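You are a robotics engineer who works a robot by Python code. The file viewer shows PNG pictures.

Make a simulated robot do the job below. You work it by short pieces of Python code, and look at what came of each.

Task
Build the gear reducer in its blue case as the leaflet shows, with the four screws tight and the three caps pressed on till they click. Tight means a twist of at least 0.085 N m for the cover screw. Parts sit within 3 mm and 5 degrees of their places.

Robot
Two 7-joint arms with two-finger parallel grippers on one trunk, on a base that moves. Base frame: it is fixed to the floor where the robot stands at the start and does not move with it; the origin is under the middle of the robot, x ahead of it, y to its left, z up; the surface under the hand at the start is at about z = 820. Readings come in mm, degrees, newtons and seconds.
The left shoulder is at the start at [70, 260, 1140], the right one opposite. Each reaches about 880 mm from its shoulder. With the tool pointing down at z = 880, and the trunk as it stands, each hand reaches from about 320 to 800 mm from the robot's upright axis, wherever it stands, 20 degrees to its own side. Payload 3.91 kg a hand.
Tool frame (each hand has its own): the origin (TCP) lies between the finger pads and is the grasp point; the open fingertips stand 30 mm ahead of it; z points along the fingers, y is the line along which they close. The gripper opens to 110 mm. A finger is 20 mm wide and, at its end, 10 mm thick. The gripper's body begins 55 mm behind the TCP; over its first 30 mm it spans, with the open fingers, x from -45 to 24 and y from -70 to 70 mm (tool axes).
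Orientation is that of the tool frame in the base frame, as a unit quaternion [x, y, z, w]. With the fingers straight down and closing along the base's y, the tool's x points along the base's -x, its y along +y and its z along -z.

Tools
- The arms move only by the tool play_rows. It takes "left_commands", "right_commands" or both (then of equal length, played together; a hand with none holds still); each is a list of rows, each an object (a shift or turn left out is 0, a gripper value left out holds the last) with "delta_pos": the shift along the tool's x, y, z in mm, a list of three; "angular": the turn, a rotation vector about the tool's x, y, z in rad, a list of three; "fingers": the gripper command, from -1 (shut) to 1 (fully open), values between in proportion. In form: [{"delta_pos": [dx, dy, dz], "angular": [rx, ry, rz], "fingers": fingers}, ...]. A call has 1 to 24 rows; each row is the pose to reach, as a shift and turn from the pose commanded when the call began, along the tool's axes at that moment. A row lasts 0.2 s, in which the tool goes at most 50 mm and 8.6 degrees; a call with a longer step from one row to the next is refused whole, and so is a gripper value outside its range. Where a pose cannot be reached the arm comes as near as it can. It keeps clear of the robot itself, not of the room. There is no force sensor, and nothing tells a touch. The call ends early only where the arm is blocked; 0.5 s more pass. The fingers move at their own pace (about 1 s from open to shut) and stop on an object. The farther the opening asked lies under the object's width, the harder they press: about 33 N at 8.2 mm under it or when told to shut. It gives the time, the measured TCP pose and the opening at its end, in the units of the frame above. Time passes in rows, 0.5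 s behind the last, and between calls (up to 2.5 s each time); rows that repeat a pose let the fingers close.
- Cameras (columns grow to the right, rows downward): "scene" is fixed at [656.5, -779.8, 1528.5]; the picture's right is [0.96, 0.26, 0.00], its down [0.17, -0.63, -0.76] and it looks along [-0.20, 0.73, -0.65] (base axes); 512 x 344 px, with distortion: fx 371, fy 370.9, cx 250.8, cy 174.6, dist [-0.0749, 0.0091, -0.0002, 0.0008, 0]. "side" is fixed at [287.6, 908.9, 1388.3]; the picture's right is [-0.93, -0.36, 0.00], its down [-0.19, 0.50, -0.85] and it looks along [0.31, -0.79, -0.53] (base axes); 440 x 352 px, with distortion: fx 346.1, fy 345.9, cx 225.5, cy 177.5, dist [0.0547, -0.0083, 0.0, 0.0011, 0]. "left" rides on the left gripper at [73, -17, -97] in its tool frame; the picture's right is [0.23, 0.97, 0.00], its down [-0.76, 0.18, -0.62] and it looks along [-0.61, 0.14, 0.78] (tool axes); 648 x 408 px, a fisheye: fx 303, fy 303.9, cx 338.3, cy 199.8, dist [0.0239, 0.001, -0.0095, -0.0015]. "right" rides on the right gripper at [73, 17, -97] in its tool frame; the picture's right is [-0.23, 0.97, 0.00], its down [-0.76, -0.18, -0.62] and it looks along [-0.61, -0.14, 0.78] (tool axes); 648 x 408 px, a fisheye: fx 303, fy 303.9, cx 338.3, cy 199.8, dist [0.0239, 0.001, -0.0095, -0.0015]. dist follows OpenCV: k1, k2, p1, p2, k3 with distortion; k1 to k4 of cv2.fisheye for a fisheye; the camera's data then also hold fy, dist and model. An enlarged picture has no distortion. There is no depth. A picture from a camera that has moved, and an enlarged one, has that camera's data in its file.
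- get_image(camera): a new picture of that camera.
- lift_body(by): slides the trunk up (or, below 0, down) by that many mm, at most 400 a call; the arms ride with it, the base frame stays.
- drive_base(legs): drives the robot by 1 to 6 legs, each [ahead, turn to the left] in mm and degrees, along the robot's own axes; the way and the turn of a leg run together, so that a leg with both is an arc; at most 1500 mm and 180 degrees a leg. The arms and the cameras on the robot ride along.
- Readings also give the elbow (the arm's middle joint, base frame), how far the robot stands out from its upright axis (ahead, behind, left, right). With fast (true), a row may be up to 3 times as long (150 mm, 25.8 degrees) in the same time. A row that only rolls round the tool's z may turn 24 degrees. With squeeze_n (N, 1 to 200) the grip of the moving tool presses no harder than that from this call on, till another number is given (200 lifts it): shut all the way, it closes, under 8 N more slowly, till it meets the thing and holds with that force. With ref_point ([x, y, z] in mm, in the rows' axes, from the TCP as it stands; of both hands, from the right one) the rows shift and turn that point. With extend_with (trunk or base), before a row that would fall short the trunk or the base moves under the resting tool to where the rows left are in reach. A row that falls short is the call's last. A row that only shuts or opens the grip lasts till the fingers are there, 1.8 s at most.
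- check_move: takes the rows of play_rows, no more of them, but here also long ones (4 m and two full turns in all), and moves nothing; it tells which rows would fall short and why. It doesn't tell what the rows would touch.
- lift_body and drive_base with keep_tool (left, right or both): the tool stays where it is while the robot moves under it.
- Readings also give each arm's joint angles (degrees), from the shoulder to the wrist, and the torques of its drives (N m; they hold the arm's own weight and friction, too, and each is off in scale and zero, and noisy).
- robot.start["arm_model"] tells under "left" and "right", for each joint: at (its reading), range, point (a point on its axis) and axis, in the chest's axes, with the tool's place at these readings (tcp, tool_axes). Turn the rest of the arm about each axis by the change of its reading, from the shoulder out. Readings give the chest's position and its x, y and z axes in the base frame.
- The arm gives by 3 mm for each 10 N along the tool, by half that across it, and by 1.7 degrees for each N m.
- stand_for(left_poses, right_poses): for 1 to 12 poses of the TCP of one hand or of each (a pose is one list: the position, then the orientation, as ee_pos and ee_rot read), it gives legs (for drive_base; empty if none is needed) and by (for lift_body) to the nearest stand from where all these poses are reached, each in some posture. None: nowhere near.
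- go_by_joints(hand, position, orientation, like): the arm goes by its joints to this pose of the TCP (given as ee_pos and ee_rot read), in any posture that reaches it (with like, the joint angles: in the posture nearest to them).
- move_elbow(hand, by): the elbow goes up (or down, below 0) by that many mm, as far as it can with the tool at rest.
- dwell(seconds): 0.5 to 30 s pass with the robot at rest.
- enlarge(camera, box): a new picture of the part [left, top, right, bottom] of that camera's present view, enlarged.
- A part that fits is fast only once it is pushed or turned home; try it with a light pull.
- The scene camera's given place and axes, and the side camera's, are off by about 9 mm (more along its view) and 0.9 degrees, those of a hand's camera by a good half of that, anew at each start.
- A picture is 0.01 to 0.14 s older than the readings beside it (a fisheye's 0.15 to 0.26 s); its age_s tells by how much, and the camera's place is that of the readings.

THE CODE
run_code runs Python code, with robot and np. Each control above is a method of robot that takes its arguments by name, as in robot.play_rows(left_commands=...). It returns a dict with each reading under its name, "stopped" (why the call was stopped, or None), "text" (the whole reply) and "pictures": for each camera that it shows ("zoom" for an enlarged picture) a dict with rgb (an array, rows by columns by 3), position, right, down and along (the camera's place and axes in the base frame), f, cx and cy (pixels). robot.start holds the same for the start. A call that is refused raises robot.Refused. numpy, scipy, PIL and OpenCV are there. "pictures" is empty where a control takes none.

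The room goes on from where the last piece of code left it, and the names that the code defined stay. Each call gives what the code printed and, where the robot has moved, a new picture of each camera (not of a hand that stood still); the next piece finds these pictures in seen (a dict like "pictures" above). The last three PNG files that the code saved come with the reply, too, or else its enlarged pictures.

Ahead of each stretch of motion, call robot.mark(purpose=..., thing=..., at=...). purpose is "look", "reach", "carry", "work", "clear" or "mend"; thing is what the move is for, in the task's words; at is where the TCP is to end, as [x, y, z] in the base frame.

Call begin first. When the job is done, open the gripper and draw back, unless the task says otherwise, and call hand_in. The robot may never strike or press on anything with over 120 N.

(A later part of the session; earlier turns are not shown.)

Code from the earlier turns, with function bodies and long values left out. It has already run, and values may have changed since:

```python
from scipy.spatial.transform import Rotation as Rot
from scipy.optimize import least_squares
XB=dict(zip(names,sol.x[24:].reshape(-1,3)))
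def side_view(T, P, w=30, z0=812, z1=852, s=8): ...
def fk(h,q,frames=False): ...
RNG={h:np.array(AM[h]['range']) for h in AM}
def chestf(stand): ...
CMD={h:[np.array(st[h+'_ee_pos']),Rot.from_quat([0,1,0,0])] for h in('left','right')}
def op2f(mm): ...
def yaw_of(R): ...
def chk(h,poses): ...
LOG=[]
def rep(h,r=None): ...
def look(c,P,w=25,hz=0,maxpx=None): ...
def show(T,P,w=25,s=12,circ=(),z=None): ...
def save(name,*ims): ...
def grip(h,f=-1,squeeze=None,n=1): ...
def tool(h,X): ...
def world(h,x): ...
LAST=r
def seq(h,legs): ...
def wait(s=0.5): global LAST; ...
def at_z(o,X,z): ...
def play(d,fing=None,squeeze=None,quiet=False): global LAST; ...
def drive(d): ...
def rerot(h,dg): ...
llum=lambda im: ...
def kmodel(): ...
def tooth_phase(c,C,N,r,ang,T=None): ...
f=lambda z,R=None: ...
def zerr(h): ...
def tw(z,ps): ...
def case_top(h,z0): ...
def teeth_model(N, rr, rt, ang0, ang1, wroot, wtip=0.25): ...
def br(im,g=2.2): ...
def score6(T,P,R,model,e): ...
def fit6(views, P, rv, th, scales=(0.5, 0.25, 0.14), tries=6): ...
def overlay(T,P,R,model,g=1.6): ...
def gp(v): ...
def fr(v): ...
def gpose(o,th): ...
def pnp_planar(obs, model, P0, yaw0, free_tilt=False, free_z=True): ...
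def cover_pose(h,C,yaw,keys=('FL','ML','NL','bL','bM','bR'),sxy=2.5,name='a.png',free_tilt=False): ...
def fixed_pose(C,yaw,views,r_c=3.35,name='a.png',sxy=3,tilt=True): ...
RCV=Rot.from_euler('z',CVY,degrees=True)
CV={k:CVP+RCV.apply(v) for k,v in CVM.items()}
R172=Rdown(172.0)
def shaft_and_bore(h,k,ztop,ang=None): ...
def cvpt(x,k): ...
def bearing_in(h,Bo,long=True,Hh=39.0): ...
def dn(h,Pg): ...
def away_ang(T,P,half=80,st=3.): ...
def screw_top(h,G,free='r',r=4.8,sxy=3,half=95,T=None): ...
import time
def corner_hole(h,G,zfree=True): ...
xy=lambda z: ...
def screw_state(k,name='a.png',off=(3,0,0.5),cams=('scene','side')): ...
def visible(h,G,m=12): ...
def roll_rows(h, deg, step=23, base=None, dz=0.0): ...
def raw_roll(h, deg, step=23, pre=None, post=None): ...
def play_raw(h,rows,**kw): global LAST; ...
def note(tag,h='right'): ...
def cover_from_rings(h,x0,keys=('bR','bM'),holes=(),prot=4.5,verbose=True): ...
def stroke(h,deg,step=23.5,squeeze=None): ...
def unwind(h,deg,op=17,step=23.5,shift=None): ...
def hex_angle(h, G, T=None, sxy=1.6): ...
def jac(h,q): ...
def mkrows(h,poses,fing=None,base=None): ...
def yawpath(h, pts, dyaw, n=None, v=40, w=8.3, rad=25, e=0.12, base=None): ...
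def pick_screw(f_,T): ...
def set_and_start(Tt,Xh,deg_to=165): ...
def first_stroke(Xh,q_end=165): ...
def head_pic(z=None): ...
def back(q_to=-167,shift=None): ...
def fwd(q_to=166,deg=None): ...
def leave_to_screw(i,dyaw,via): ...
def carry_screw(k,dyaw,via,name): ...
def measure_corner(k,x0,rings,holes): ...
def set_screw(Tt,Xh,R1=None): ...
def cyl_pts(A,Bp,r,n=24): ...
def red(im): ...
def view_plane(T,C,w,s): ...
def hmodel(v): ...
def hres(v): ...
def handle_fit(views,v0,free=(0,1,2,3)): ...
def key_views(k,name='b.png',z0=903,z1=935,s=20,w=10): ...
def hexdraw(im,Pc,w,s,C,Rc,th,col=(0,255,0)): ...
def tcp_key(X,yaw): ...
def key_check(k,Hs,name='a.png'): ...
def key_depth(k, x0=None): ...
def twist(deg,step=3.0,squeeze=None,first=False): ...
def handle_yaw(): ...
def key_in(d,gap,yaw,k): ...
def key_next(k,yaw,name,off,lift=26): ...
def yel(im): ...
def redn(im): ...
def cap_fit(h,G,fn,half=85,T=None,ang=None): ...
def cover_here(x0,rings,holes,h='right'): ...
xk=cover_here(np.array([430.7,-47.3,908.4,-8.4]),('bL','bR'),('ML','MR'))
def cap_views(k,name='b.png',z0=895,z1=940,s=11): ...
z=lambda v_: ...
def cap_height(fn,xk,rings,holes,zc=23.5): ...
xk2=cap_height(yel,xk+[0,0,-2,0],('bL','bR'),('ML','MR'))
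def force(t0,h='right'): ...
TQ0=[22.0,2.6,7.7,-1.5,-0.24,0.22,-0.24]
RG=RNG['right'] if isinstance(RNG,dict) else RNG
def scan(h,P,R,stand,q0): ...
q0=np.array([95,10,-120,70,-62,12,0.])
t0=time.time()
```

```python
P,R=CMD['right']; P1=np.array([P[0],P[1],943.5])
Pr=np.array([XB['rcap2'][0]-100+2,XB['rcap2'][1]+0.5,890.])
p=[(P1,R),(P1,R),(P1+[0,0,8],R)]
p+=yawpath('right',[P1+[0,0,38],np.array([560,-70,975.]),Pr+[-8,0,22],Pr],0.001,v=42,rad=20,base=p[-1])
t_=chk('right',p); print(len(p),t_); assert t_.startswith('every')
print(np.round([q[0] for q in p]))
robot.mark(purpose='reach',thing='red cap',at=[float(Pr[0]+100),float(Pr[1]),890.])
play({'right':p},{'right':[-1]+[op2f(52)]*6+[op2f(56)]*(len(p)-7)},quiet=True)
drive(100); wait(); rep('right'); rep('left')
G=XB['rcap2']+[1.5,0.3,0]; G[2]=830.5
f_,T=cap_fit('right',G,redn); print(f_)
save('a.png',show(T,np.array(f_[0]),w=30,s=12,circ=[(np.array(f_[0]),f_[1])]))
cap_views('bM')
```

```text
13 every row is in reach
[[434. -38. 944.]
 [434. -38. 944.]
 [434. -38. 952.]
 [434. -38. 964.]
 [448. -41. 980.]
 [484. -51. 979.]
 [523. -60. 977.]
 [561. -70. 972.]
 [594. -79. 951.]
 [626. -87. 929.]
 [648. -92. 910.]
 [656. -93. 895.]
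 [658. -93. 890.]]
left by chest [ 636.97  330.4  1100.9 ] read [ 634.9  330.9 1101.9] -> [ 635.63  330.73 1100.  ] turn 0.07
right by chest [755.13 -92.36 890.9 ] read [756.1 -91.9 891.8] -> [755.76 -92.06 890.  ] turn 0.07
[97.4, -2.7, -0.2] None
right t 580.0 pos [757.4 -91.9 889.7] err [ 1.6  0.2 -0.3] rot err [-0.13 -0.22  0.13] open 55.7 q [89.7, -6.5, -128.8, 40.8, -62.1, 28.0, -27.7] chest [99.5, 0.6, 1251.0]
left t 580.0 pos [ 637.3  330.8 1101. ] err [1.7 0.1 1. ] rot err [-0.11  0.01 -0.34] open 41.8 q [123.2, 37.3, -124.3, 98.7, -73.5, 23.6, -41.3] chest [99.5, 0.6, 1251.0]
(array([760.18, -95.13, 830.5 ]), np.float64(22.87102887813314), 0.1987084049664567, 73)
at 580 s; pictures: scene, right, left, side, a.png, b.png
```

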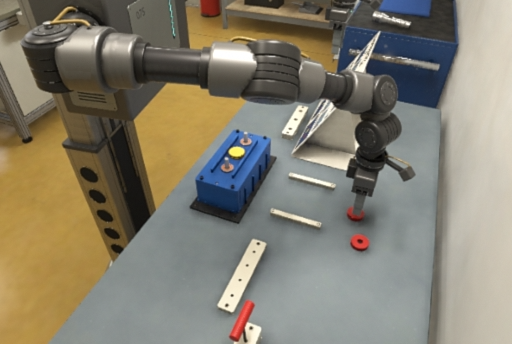

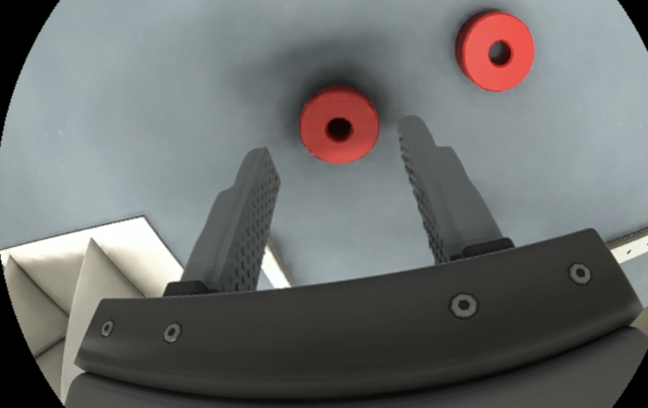

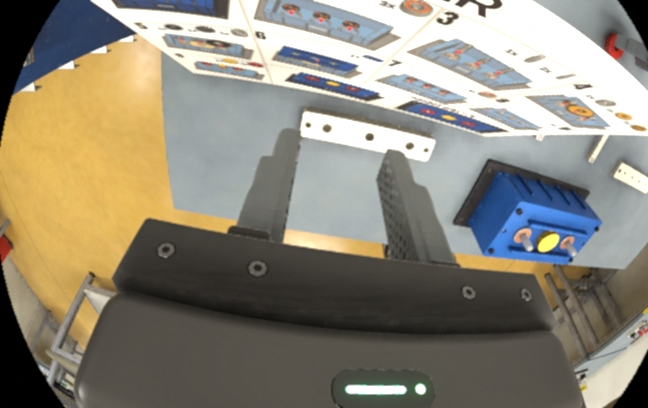

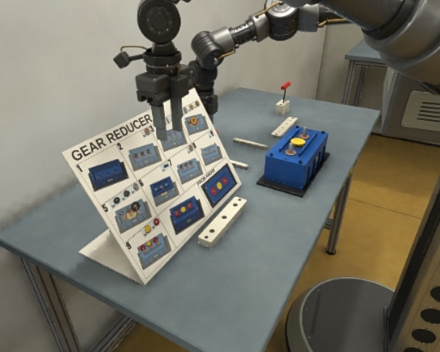

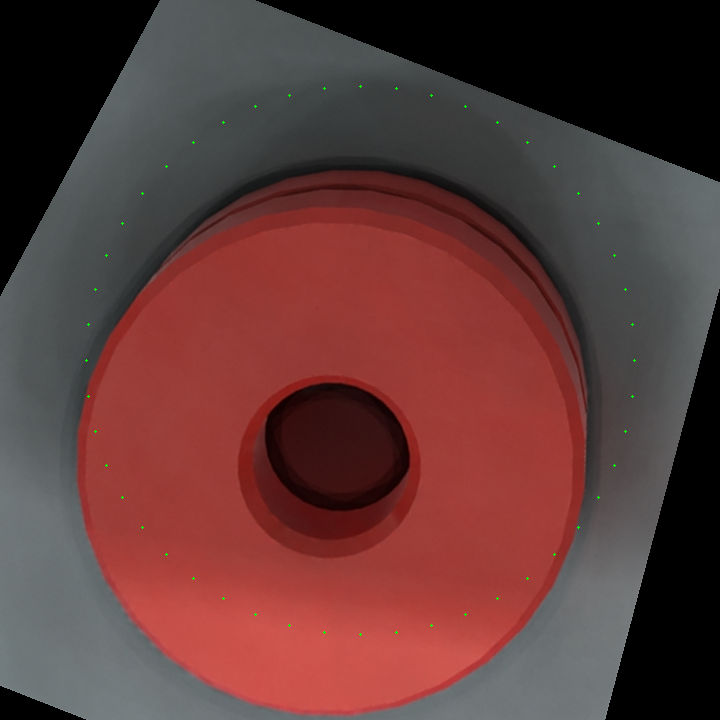

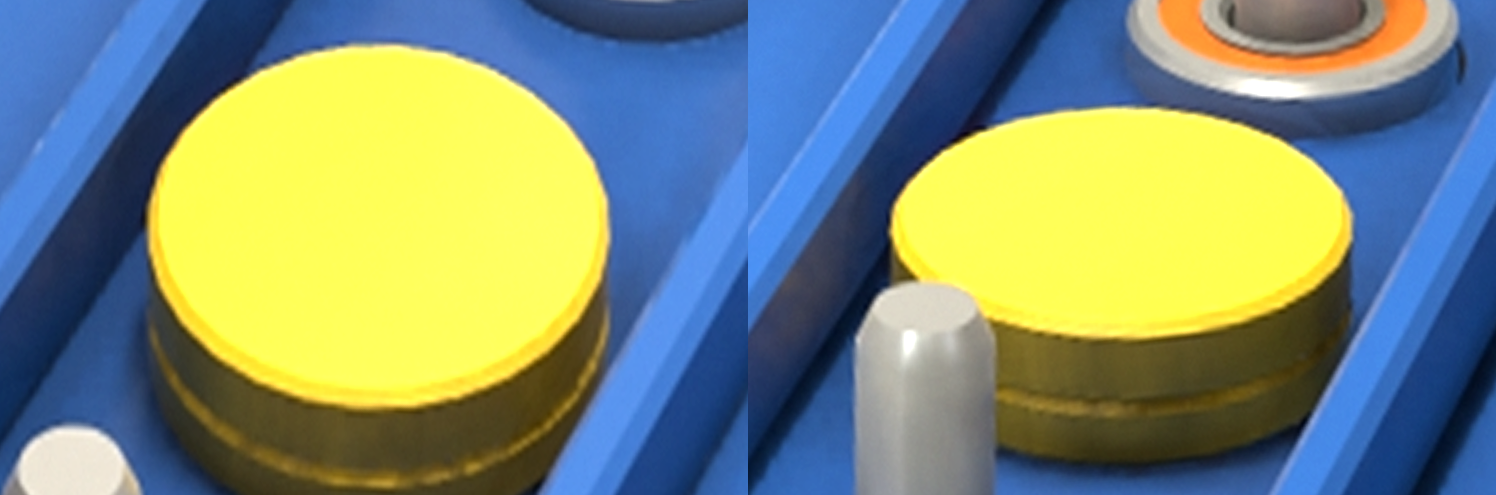

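```python
def pick_cap(G,name):
    f_,T=cap_fit('right',G,redn); print(f_)
    o=T[0]['position']; zt=G[2]+(o[2]-G[2])*(1-20.93/f_[1]); print(zt)
    assert abs(zt-830.5)<2 and f_[2]<0.1
    Xc=at_z(o,np.array(f_[0]),0.5*(zt+830.3)); print(Xc)
    Pg=Xc+[0,0,23.5]
    robot.mark(purpose='reach',thing=name,at=Pg.tolist())
    play({'right':dn('right',Pg)},quiet=True)
    grip('right',-1); wait()
    G=world('right',np.array([0,0,23.5])); T=look('right',G,w=26,hz=6)
    fh,T=cap_fit('right',G,redn,T=T,half=40); print(fh,tool('right',np.array(fh[0])))
    save('a.png',show(T,G,w=30,s=12,circ=[(G,20.9),(G,6.5)]))
pick_cap(np.array([751.85,-92.9,830.5]),'red cap')
```

```text
(array([751.71, -92.66, 830.5 ]), np.float64(21.14270752164276), 0.03627401154203902, 86)
831.9514721996337
[751.99 -92.77 831.13]
right t 582.5 pos [752.9 -92.  853.3] err [ 0.9  0.8 -1.3] rot err [-0.11  0.01  0.24] open 41.0 q [85.5, -8.0, -130.9, 36.7, -59.6, 27.9, -28.1] chest [99.5, -0.2, 1251.6]
(array([753.93, -92.98, 831.13]), np.float64(21.207741202935242), 0.035144619844516, 41) [ 1.95 -0.05 23.5 ]
at 583 s; pictures: scene, right, side, a.png
```

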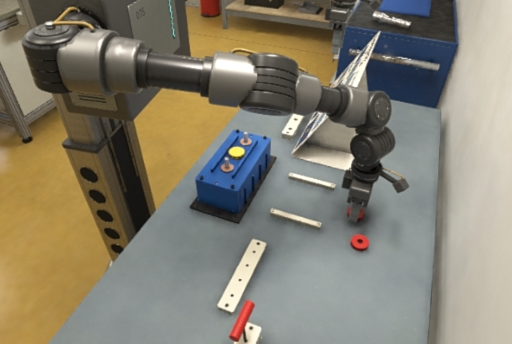

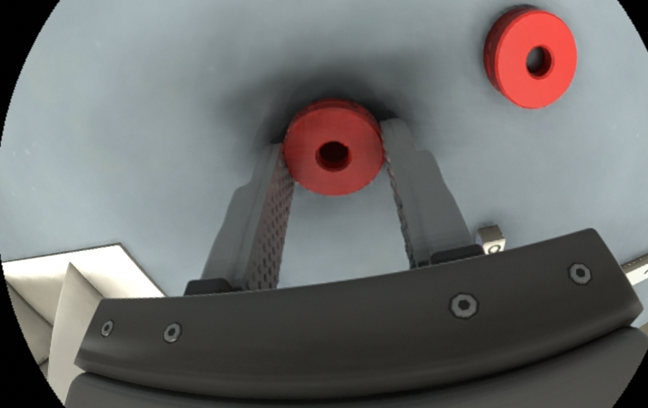

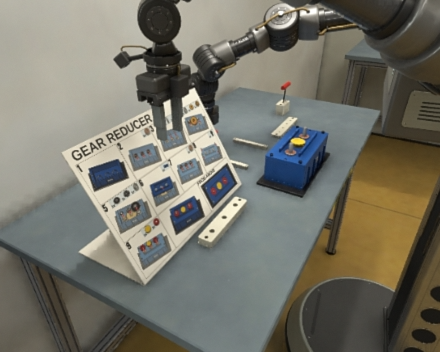

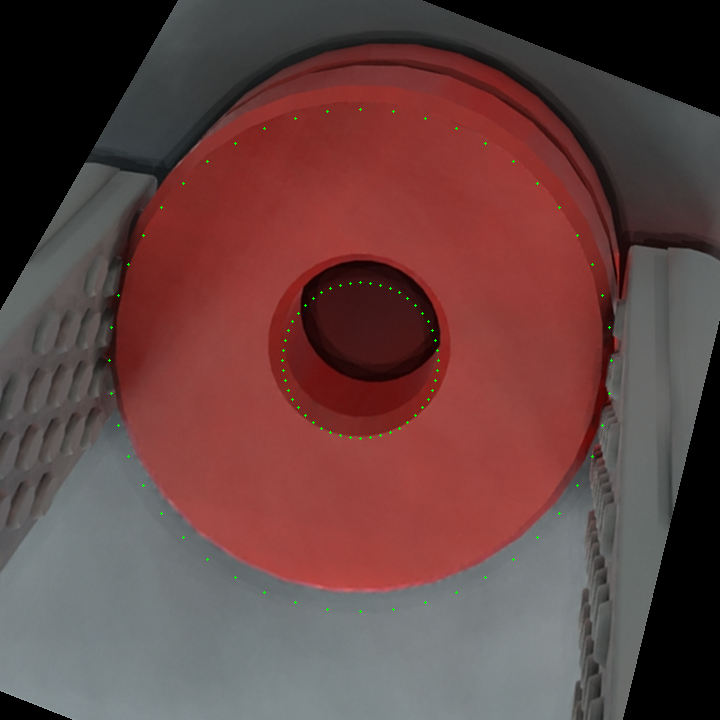

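```python
P,R=CMD['right']; Pt=CV['bL']+[-1.9,0.4,0]; Pt[2]=983
p=[(P+[0,0,3],R)]+yawpath('right',[P+[-5,0,65],np.array([600,-42,990.]),Pt+[0,0,16],Pt],0.001,v=42,rad=22,base=(P+[0,0,3],R))
t_=chk('right',p); print(len(p),t_); assert t_.startswith('every')
robot.mark(purpose='carry',thing='red cap to the left shaft',at=Pt.tolist())
play({'right':p},quiet=True); wait(); rep('right'); note('hover'); TQ0=LAST['right_joint torques']
xk=cover_here(np.array([428.3,-47.6,908.0,-8.2]),('bR',),('ML','MR'))
G=world('right',np.array([2,0,23.5])); fh,T=cap_fit('right',G,redn,half=40); print(tool('right',np.array(fh[0])),fh[1])
Gb=cvpt(xk,'bL')+RCV.apply([0,0.2,4.5]); print(Gb,CMD['right'][0])
cap_views('bL',z0=925,z1=970)
```

```text
14 every row is in reach
right t 586.8 pos [437.4  20.8 982.2] err [ 2.2 -0.7 -0.8] rot err [-0.11  0.01  0.24] open 41.0 q [104.3, -8.1, -105.6, 119.9, -68.0, 3.7, 44.6] chest [99.7, 0.0, 1251.7]
hover t 586.8 pos [437.4, 20.8, 982.2] cmd [435.2  21.5 983. ] yaw 172.1 q7 44.6 tq [19.27, 3.47, 7.86, -0.88, -0.27, 0.22, -0.24] open 41.0
ML (array([440.75,  60.94, 908.  ]), np.float64(3.8965723655419744), 0.004880708096979269, 115)
MR (array([ 409.13, -153.12,  908.  ]), np.float64(3.8612990098798816), 0.0035561118858982166, 116)
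bR (array([419.13, -95.81, 912.5 ]), np.float64(11.068), np.float64(2.559), 0.112, 138)
[425.73 -45.97 908.72  -8.29] [-0.25  0.04 -0.69  0.1   0.94 -0.14]
[ 2.2  -0.09 23.5 ] 21.369250263624732
[435.78  23.01 913.22] [435.22  21.49 983.  ]
at 587 s; pictures: scene, right, side, b.png
```

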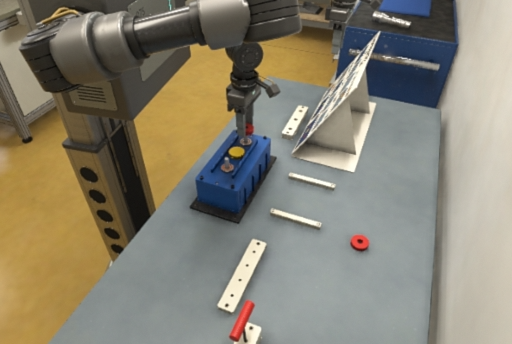

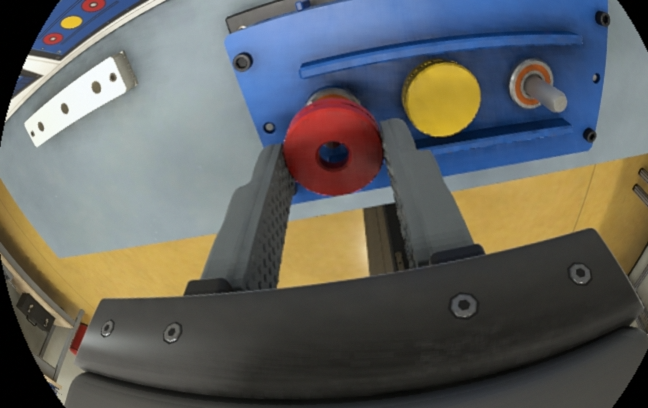

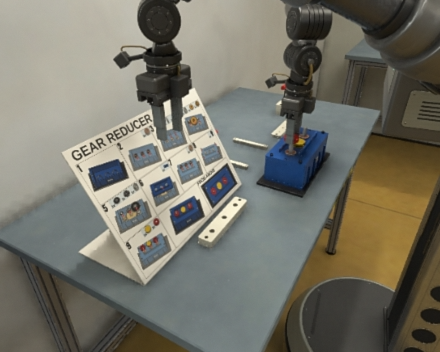

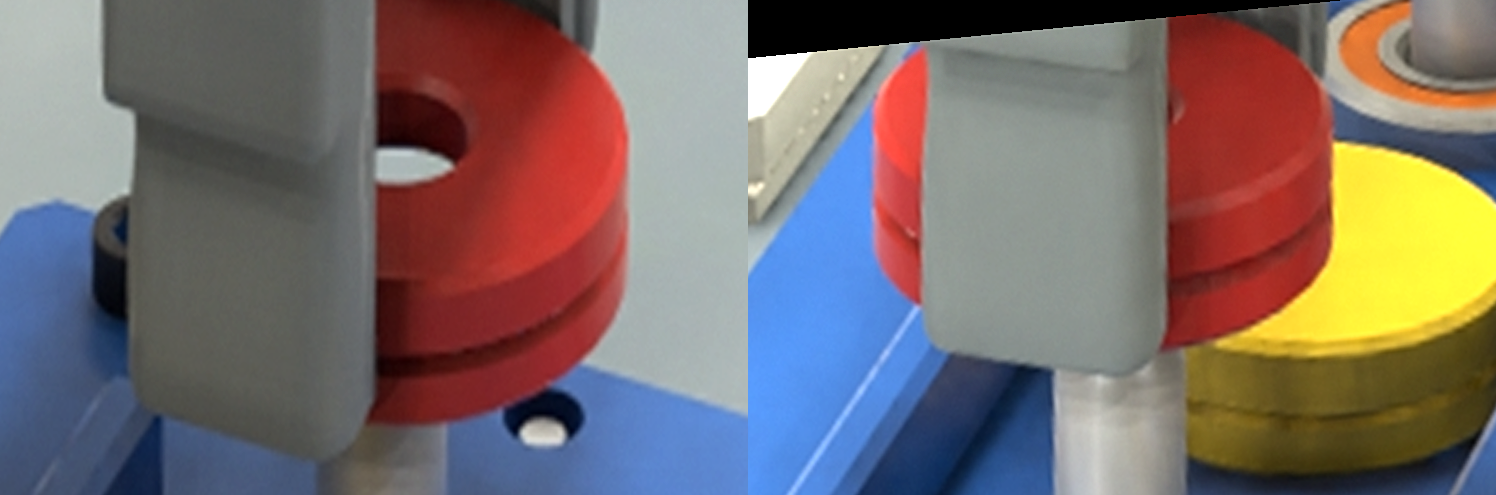

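```python
def red_on(d,zseat,name):
    P,R=CMD['right']; P1=P+[d[0],d[1],0]; z=lambda v_: np.array([P1[0],P1[1],v_])
    robot.mark(purpose='work',thing=name,at=z(zseat-8).tolist())
    play({'right':seq('right',[(z(zseat+35),4.5),(z(zseat+30),5),(z(zseat+22),4),(z(zseat+6),8),(z(zseat-8),2.4)])},quiet=True); wait(); note('press'); print(force(TQ0))
    return z
z=red_on([-1.85,1.8],943.7,'press the red cap on')
def two_holes(z0):
    x0=xk.copy(); x0[2]=z0
    return cover_here(x0,(),('ML','MR'))
xk=np.array([425.3,-45.9,908.8,-8.4])
x2=two_holes(901); print('TCP over cover',CMD['right'][0][2]-x2[2])
G=world('right',np.array([2,0,23.5])); fh,T=cap_fit('right',G,redn,half=40); print(tool('right',np.array(fh[0])),fh[1])
cap_views('bL')
```

```text
press t 590.2 pos [434.3, 21.9, 942.8] cmd [433.4  23.3 935.7] yaw 172.1 q7 43.0 tq [13.55, 0.77, 3.92, -0.84, 0.43, -0.05, -0.28] open 41.0
[ -1.37   3.21 -21.35]
ML (array([441.11,  60.6 , 901.  ]), np.float64(3.90148570710728), 0.0026227095493649433, 68)
MR (array([ 409.85, -151.76,  901.  ]), np.float64(3.8332292498891576), 0.006703236732116924, 120)
[425.24 -45.73 900.58  -8.37] [0. 0. 0. 0.]
TCP over cover 35.12170715736397
[ 1.39 -0.11 23.5 ] 20.907768831276808
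at 590 s; pictures: scene, right, side, b.png
```

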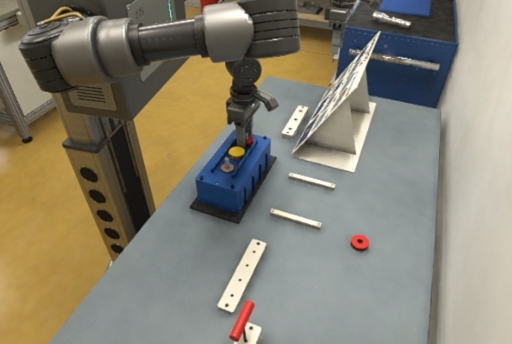

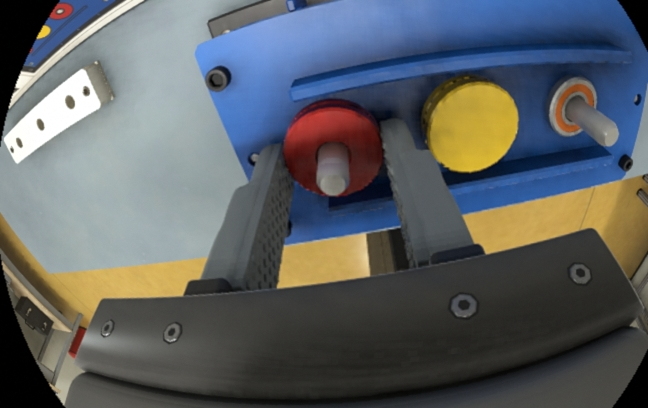

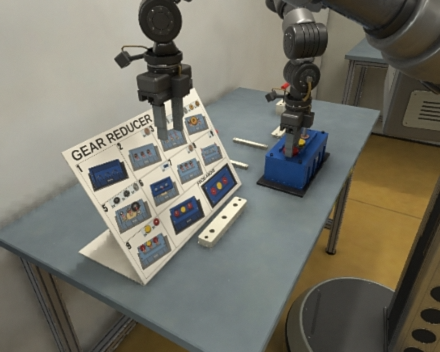

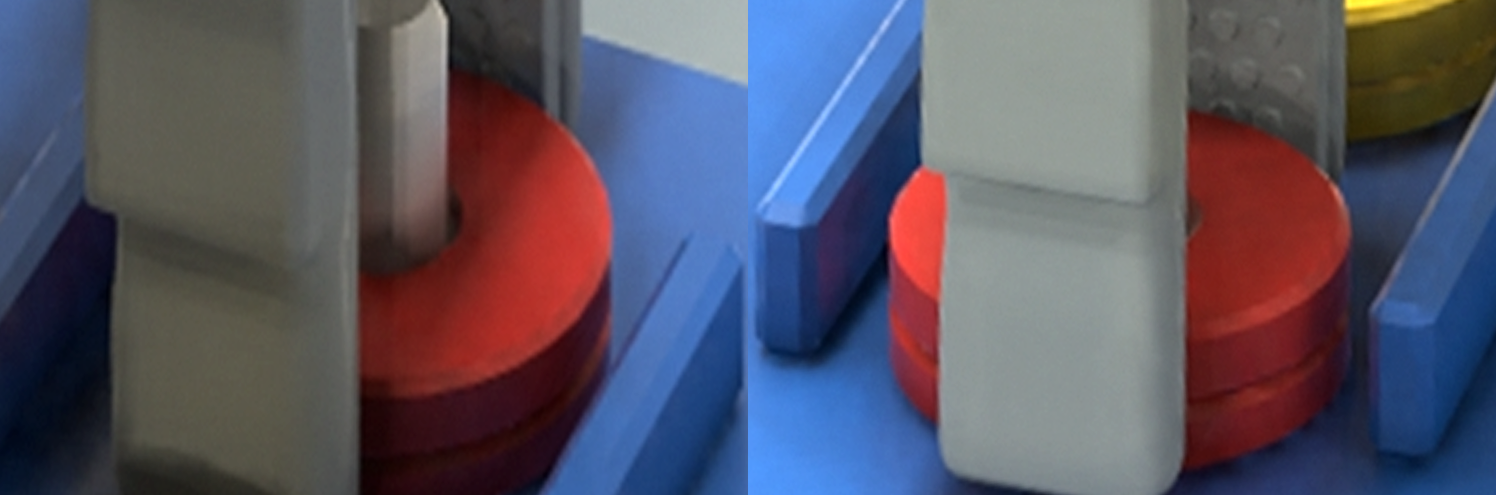

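```python
robot.mark(purpose='work',thing='check the red cap with a light pull',at=z(947.2).tolist())
play({'right':seq('right',[(z(943.7),4.0),(z(947.2),1.8)])},quiet=True); wait(); note('pull'); print(force(TQ0))
x3=two_holes(912); print('TCP over cover',CMD['right'][0][2]-x3[2])
cap_views('bL')
```

```text
pull t 592.0 pos [433.7, 20.8, 946.8] cmd [433.4  23.3 947.2] yaw 172.1 q7 43.5 tq [19.46, 2.03, 8.21, -0.42, -0.27, 0.14, -0.24] open 41.0
[-1.72  0.7   1.09]
ML (array([443.33,  58.98, 912.  ]), np.float64(3.773540215351092), 0.004754697684202336, 78)
MR (array([ 412.16, -149.11,  912.  ]), np.float64(3.7945964408878377), 0.23901761039182778, 88)
[426.18 -46.09 909.16  -8.52] [ 0. -0.  0. -0.]
TCP over cover 38.041074795711324
at 592 s; pictures: scene, right, side, b.png
```

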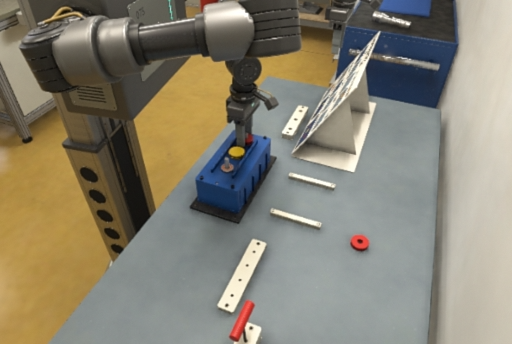

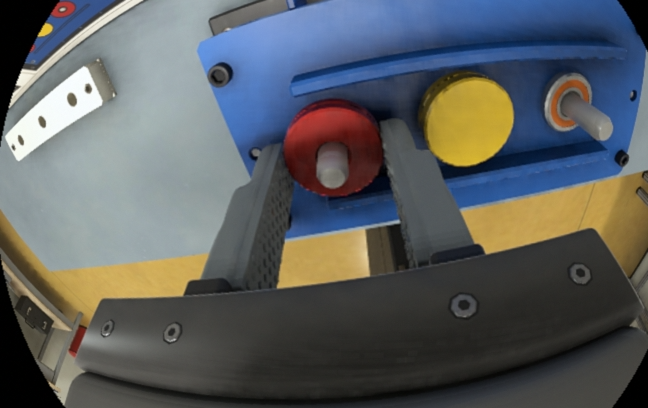

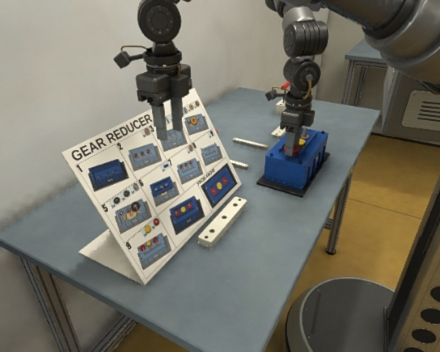

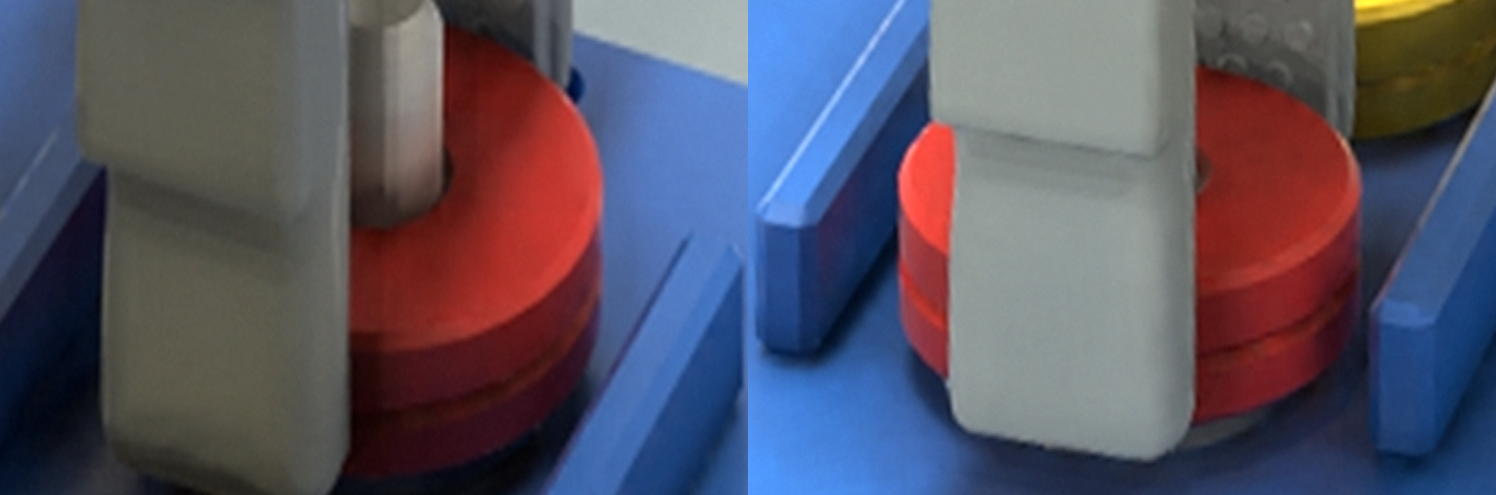

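```python
P,R=CMD['right']; P1=P+[0.8,0,0]; z=lambda v_: np.array([P1[0],P1[1],v_])
robot.mark(purpose='work',thing='press the red cap on again',at=z(929.5).tolist())
play({'right':seq('right',[(z(955),4.0),(z(948),3.5),(z(929.5),2.4)])},quiet=True); wait(); note('press'); print(force(TQ0))
x2=two_holes(894.5); print('TCP over cover',CMD['right'][0][2]-x2[2])
G=world('right',np.array([2,0,23.5])); fh,T=cap_fit('right',G,redn,half=40); print(tool('right',np.array(fh[0])),fh[1])
cap_views('bL')
```

```text
press t 595.2 pos [434.1, 22.1, 938.2] cmd [434.2  23.3 929.5] yaw 172.1 q7 42.8 tq [12.69, 0.92, 3.15, -1.43, 0.26, -0.54, -0.27] open 40.9
[  0.32   4.17 -26.03]
ML (array([440.1 ,  62.55, 894.5 ]), np.float64(4.028975960014713), 0.009281882150048215, 68)
MR (array([ 407.76, -157.16,  894.5 ]), np.float64(3.978772167000185), 0.0018918678169155267, 120)
[426.06 -45.93 898.1   -8.37] [ 0. -0.  0. -0.]
TCP over cover 31.401743740499
[-0.84 -0.63 23.5 ] 21.540647966105414
at 595 s; pictures: scene, right, side, b.png
```

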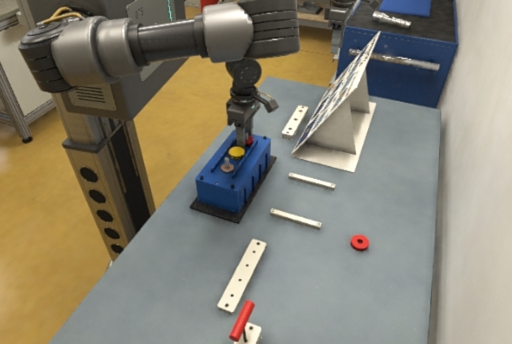

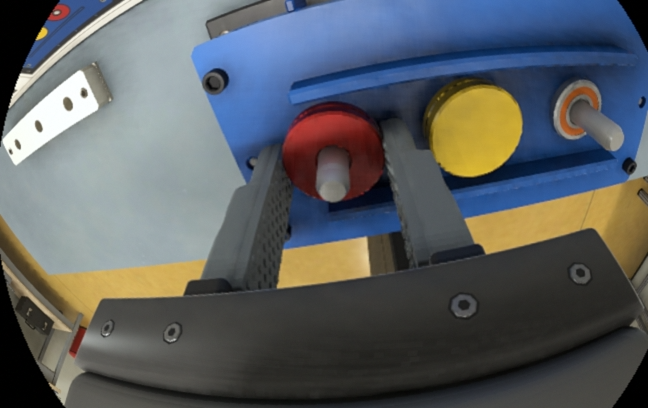

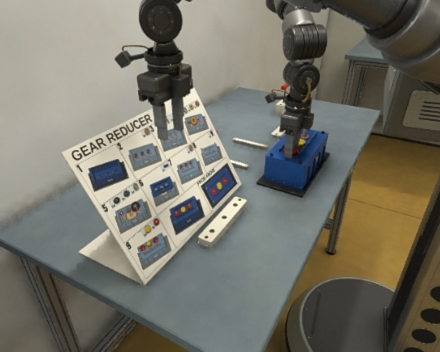

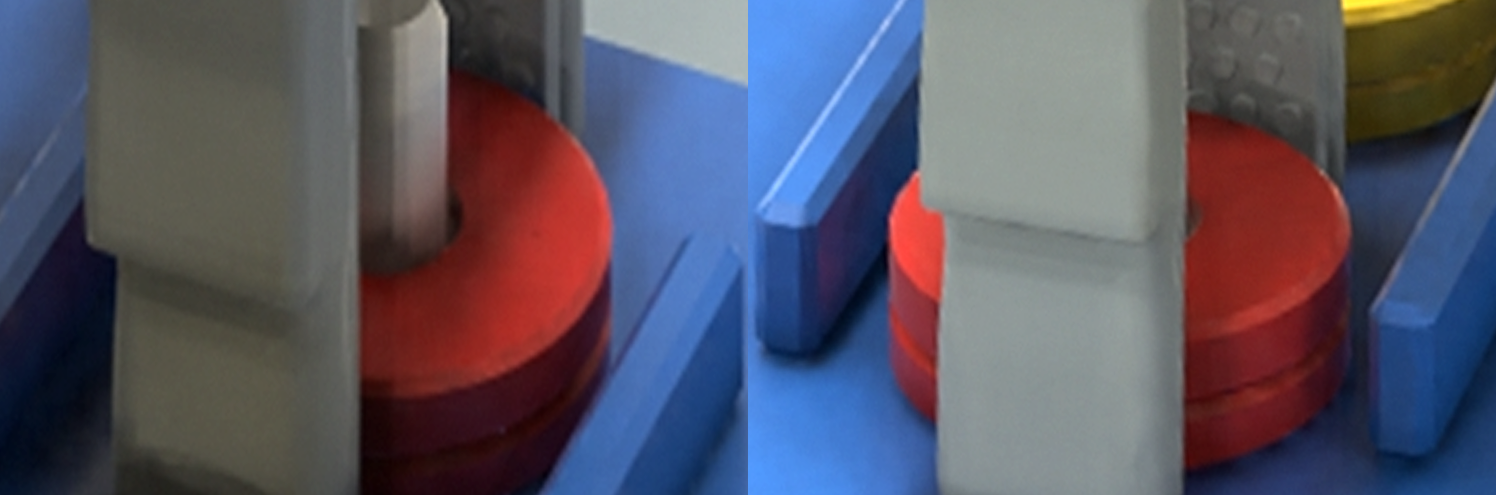

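```python
robot.mark(purpose='work',thing='check the red cap with a light pull',at=z(942.1).tolist())
play({'right':seq('right',[(z(939.5),3.4),(z(942.1),1.3)])},quiet=True); wait(); note('pull'); print(force(TQ0))
x3=two_holes(910.5); print('TCP over cover',CMD['right'][0][2]-x3[2])
cap_views('bL')
```

```text
pull t 597.0 pos [436.2, 22.1, 941.8] cmd [434.2  23.3 942.1] yaw 172.1 q7 42.9 tq [20.1, 3.31, 8.43, -1.06, -0.39, -0.15, -0.32] open 40.9
[0.53 0.64 2.08]
ML (array([441.68,  60.81, 910.5 ]), np.float64(3.908278003669039), 0.006155482055921091, 68)
MR (array([ 410.51, -152.06,  910.5 ]), np.float64(3.8397510380154234), 0.0010101594391687119, 120)
[426.01 -45.68 910.36  -8.33] [ 0. -0. -0.  0.]
TCP over cover 31.743956838248096
at 597 s; pictures: scene, right, side, b.png
```

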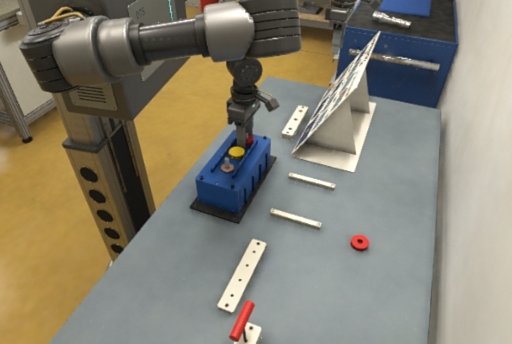

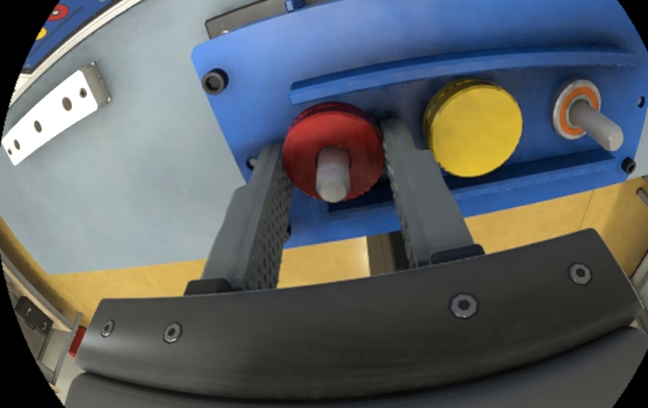

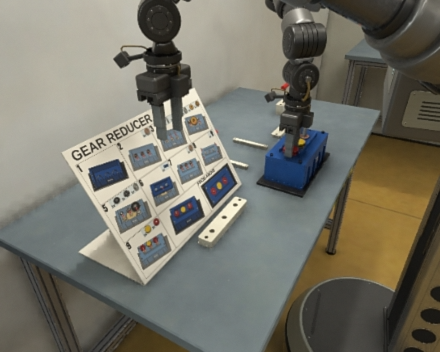

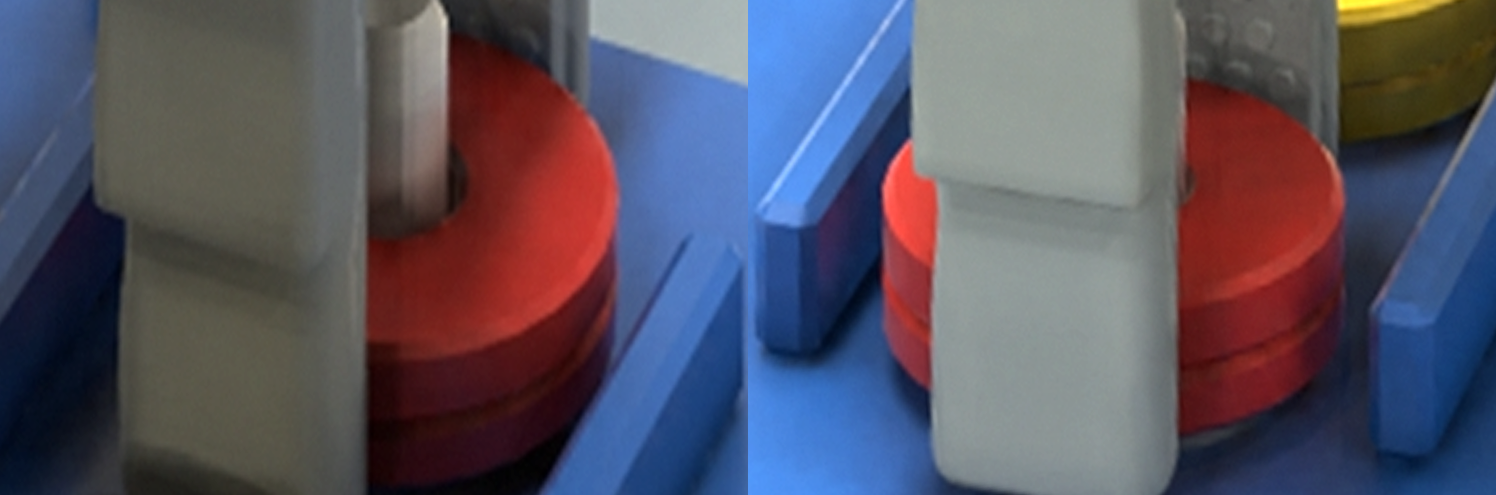

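```python
P,R=CMD['right']
robot.mark(purpose='mend',thing='red cap freed by the pull',at=P.tolist())
P1=P+[-0.4,0,0]; z=lambda v_: np.array([P1[0],P1[1],v_])
play({'right':[(P,R),(P1,R)]},{'right':[op2f(48),op2f(48)]},quiet=True); note('open')
def side_strip(k):
    return [side_view(look(c,CV[k]+[0,0,10],w=30,hz=20,maxpx=86 if c=='scene' else 74),CV[k],w=34,z0=890,z1=940,s=11) for c in ('scene','side')]
S0=side_strip('bL'); save('a.png',*[br(i_,1.3) for i_ in S0])
```

```text
open t 598.0 pos [435.3, 21.9, 941.9] cmd [433.8  23.3 942.1] yaw 172.1 q7 42.9 tq [19.05, 2.27, 7.74, -0.31, -0.24, 0.17, -0.26] open 48.1
at 598 s; pictures: scene, right, side, a.png
```

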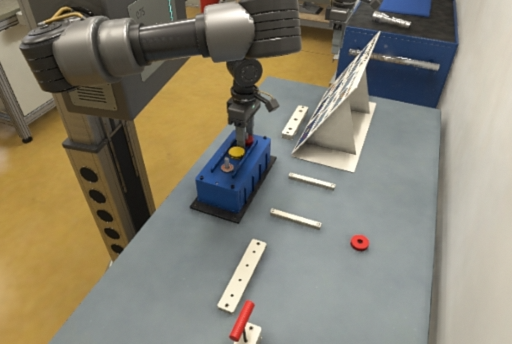

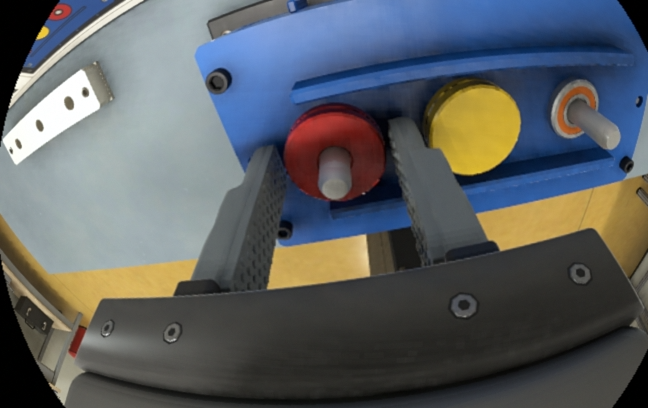

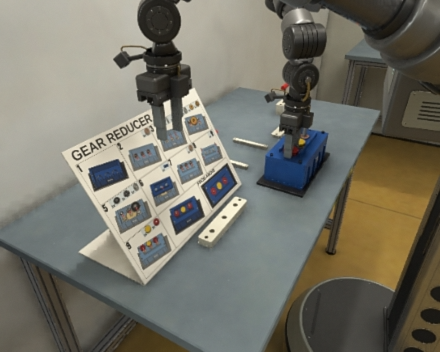

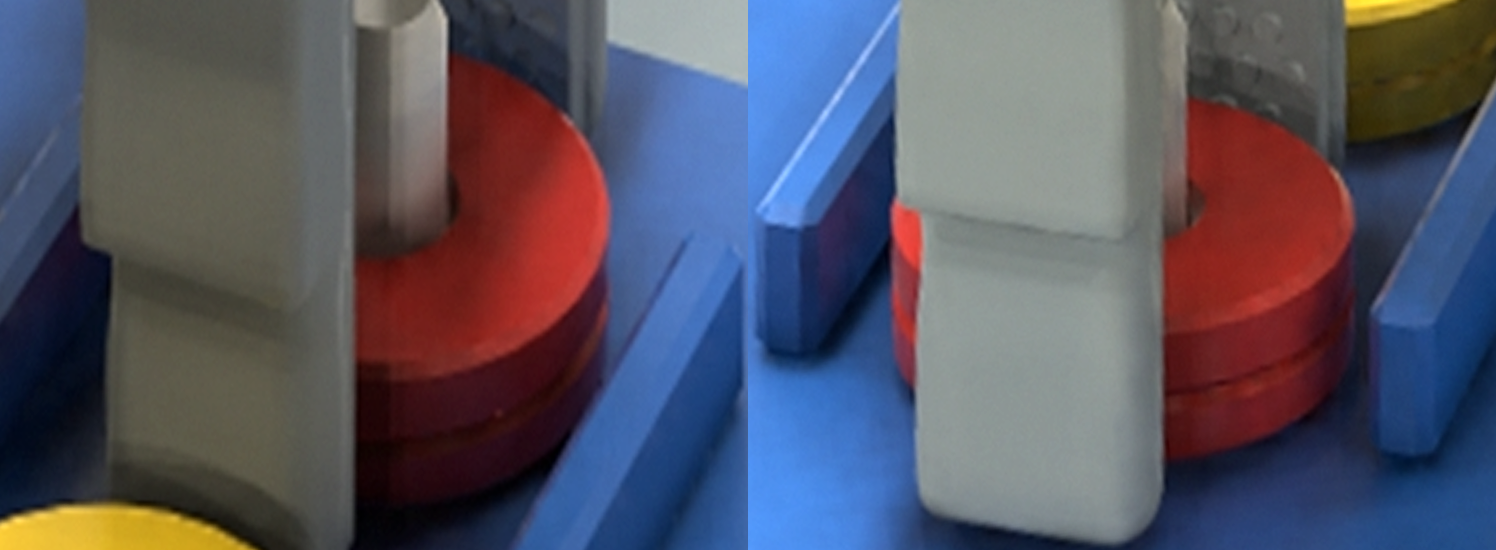

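```python
print(CMD['right'][0], yaw_of(CMD['right'][1]))
print(LAST.keys() if hasattr(LAST,'keys') else LAST)
```

```text
[433.77  23.29 942.1 ] 172.07748440437155
dict_keys(['stopped', 'text', 'time_s', 'left_ee_pos', 'left_ee_rot', 'left_opening', 'left_joint angles', 'left_joint torques', 'left_elbow', 'right_ee_pos', 'right_ee_rot', 'right_opening', 'right_joint angles', 'right_joint torques', 'right_elbow', "right joints allow a turn about the tool's z of", 'trunk travel left (down, up)', 'robot x, y, heading', 'stands out', 'chest position', 'chest axes', 'pictures'])
at 598 s; pictures: none, as the robot has not moved
```

```python
for t,c,r in LOG[-16:]:
    if 'right' in c:
        print(t,np.round(c['right'][0],1),r['right_ee_pos'],r['right_opening'],r['right_joint torques'])
print(TQ0)
S0=side_strip('bL')
save('a.png',*[br(s,1.3) for s in S0])
print(LAST['right_ee_pos'],LAST['right_joint torques'],force(TQ0))
```

```text
561.9 [ 624.6 -244.6  890. ] [622.0, -244.5, 889.6] 55.6 [27.29, 0.84, 6.8, -2.48, -0.2, 0.24, -0.22]
563.7 [ 624.6 -245.2  854.4] [624.5, -244.7, 855.7] 55.6 [27.34, 0.65, 6.55, -2.33, -0.18, 0.08, -0.22]
564.4 [ 624.6 -245.2  854.4] [623.1, -245.6, 854.8] 40.6 [26.47, 0.9, 6.62, -2.21, -0.2, 0.16, -0.28]
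568.2 [432.4 -37.3 954.5] [428.8, -37.2, 954.0] 40.6 [22.32, 2.06, 8.13, -0.92, -0.22, 0.1, -0.27]
570.4 [433.6 -37.6 939. ] [429.4, -37.0, 943.9] 40.6 [18.2, 2.25, 5.16, -1.49, -0.35, -0.58, -0.23]
572.0 [433.6 -37.6 931. ] [429.3, -37.1, 943.9] 40.6 [10.9, 1.26, 1.13, -1.29, 0.38, -0.72, -0.26]
573.8 [433.6 -37.6 946.5] [429.5, -37.1, 943.8] 40.6 [26.54, 2.7, 10.21, -1.63, -0.74, -0.36, -0.19]
577.6 [657.6 -92.9 890. ] [655.6, -93.6, 890.0] 55.7 [28.96, 1.27, 4.64, -3.56, -0.18, 0.16, -0.19]
581.4 [752.  -92.8 854.6] [752.6, -92.5, 853.6] 55.7 [27.35, 0.96, 4.71, -3.54, -0.13, 0.11, -0.23]
582.5 [752.  -92.8 854.6] [752.9, -92.0, 853.3] 41.0 [27.23, 0.66, 4.31, -3.69, -0.1, 0.12, -0.18]
586.3 [435.2  21.5 983. ] [437.3, 20.6, 982.5] 41.0 [18.87, 2.85, 7.71, -1.26, -0.2, 0.06, -0.3]
589.7 [433.4  23.3 935.7] [434.3, 21.9, 942.9] 41.0 [12.41, 0.4, 3.41, -0.74, 0.37, -0.08, -0.21]
591.4 [433.4  23.3 947.2] [433.3, 20.8, 947.2] 41.0 [19.35, 2.67, 7.51, -0.37, -0.27, 0.18, -0.27]
594.7 [434.2  23.3 929.5] [434.1, 22.1, 938.3] 41.1 [12.2, 0.22, 2.66, -0.97, 0.04, -0.35, -0.31]
596.5 [434.2  23.3 942.1] [434.2, 22.2, 938.3] 40.9 [21.76, 3.97, 9.56, -1.69, -0.5, -0.31, -0.4]
598.0 [433.8  23.3 942.1] [435.3, 21.9, 941.9] 48.1 [19.05, 2.27, 7.74, -0.31, -0.24, 0.17, -0.26]
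[19.27, 3.47, 7.86, -0.88, -0.27, 0.22, -0.24]
[435.3, 21.9, 941.9] [19.05, 2.27, 7.74, -0.31, -0.24, 0.17, -0.26] [-1.64  0.2  -0.3 ]
at 598 s; pictures: a.png
```

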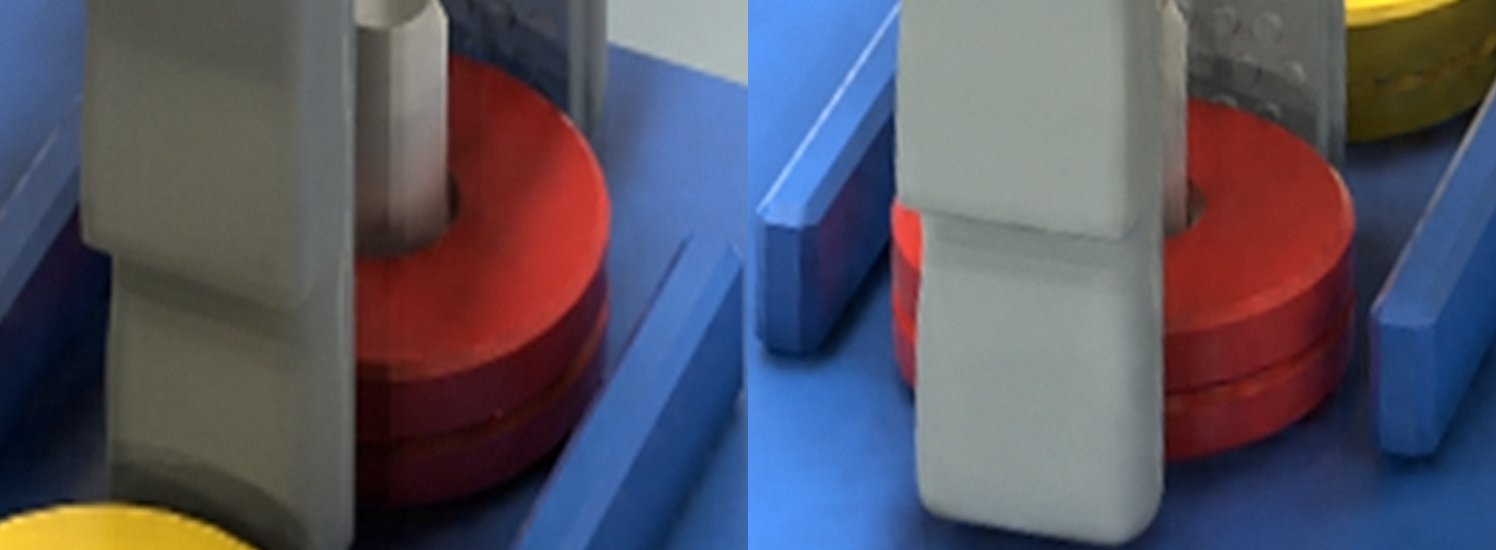

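```python
P,R=CMD['right']; zL=lambda v_: np.array([P[0],P[1],v_])
robot.mark(purpose='mend',thing='red cap on the left shaft',at=zL(933.3).tolist())
grip('right',-1)
play({'right':seq('right',[(zL(949.5),4),(zL(944.5),5),(zL(933.3),2.3)])},quiet=True); wait(); note('press'); print(force(TQ0))
S1=side_strip('bL')
save('a.png',*[br(s,1.3) for s in S1])
```

```text
right t 599.0 pos [435.1  21.9 941.8] err [ 1.3 -1.4 -0.3] rot err [-0.34  0.02  0.36] open 40.7 q [99.6, -9.7, -110.0, 117.3, -66.7, -1.1, 42.8] chest [99.8, 0.9, 1250.5]
press t 601.3 pos [435.5, 20.8, 939.3] cmd [433.8  23.3 933.3] yaw 172.1 q7 42.8 tq [13.58, 1.11, 4.31, 0.01, 0.56, 0.26, -0.26] open 40.7
[ -3.08   1.65 -18.58]
at 601 s; pictures: scene, right, side, a.png
```

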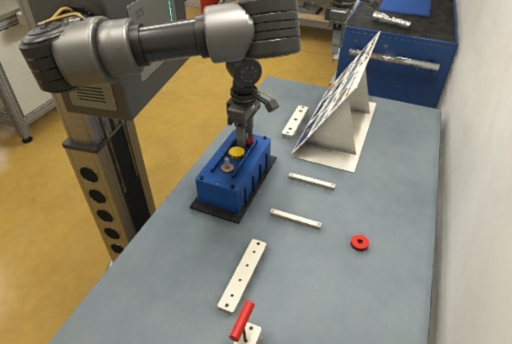

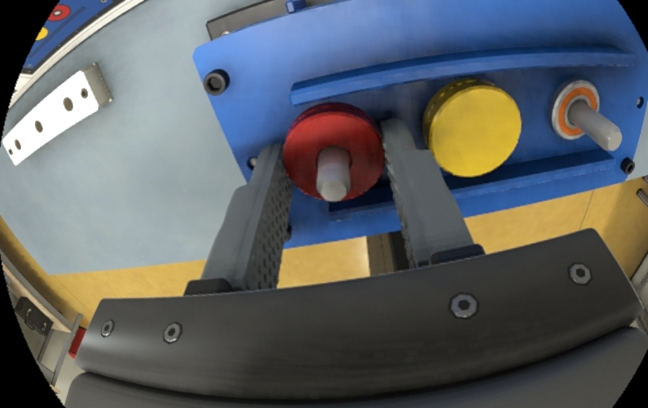

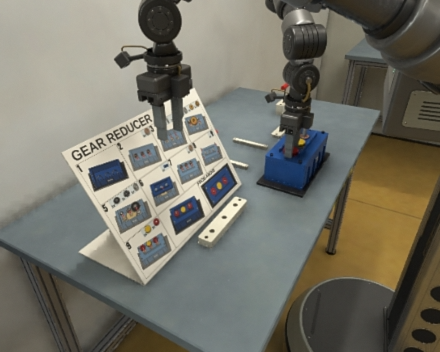

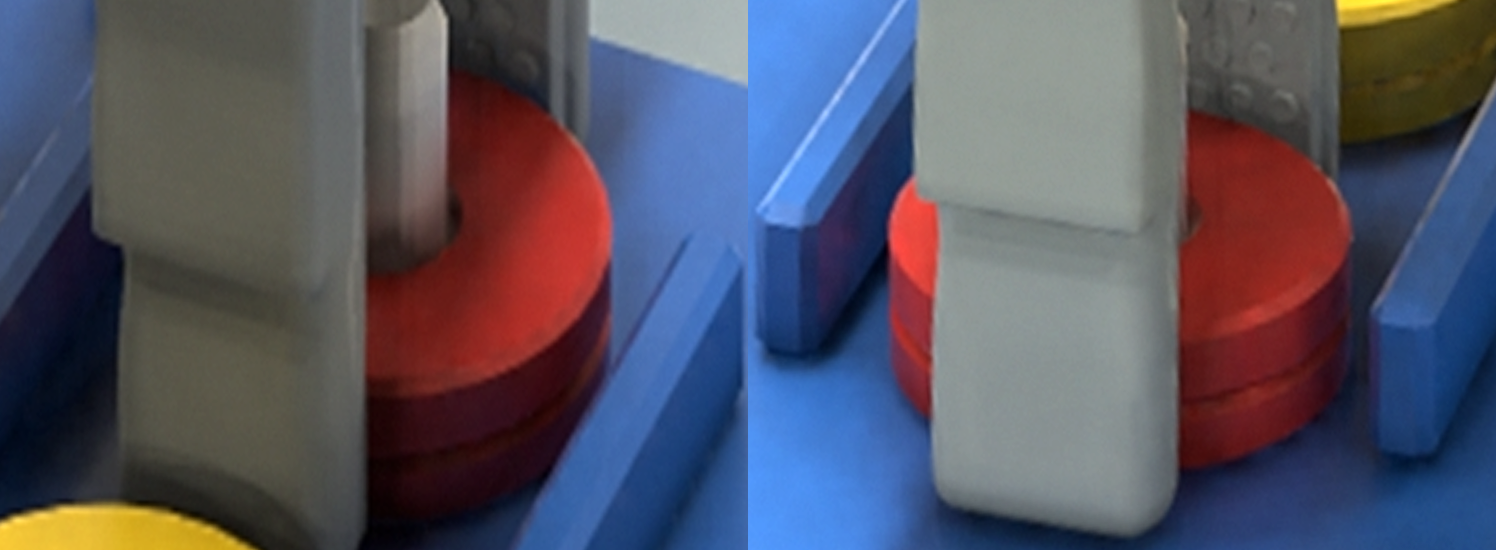

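```python
robot.mark(purpose='work',thing='red cap on the left shaft',at=zL(941.4).tolist())
play({'right':seq('right',[(zL(939.5),3.1),(zL(941.4),1)])},quiet=True); wait(); note('pull'); print(force(TQ0))
S2=side_strip('bL')
save('a.png',*[br(s,1.3) for s in S2])
```

```text
pull t 603.1 pos [435.5, 20.8, 939.3] cmd [433.8  23.3 941.4] yaw 172.1 q7 43.0 tq [18.67, 1.98, 8.0, 0.46, 0.12, 0.58, -0.23] open 40.7
[-3.83 -0.43  0.91]
at 603 s; pictures: scene, side, a.png
```

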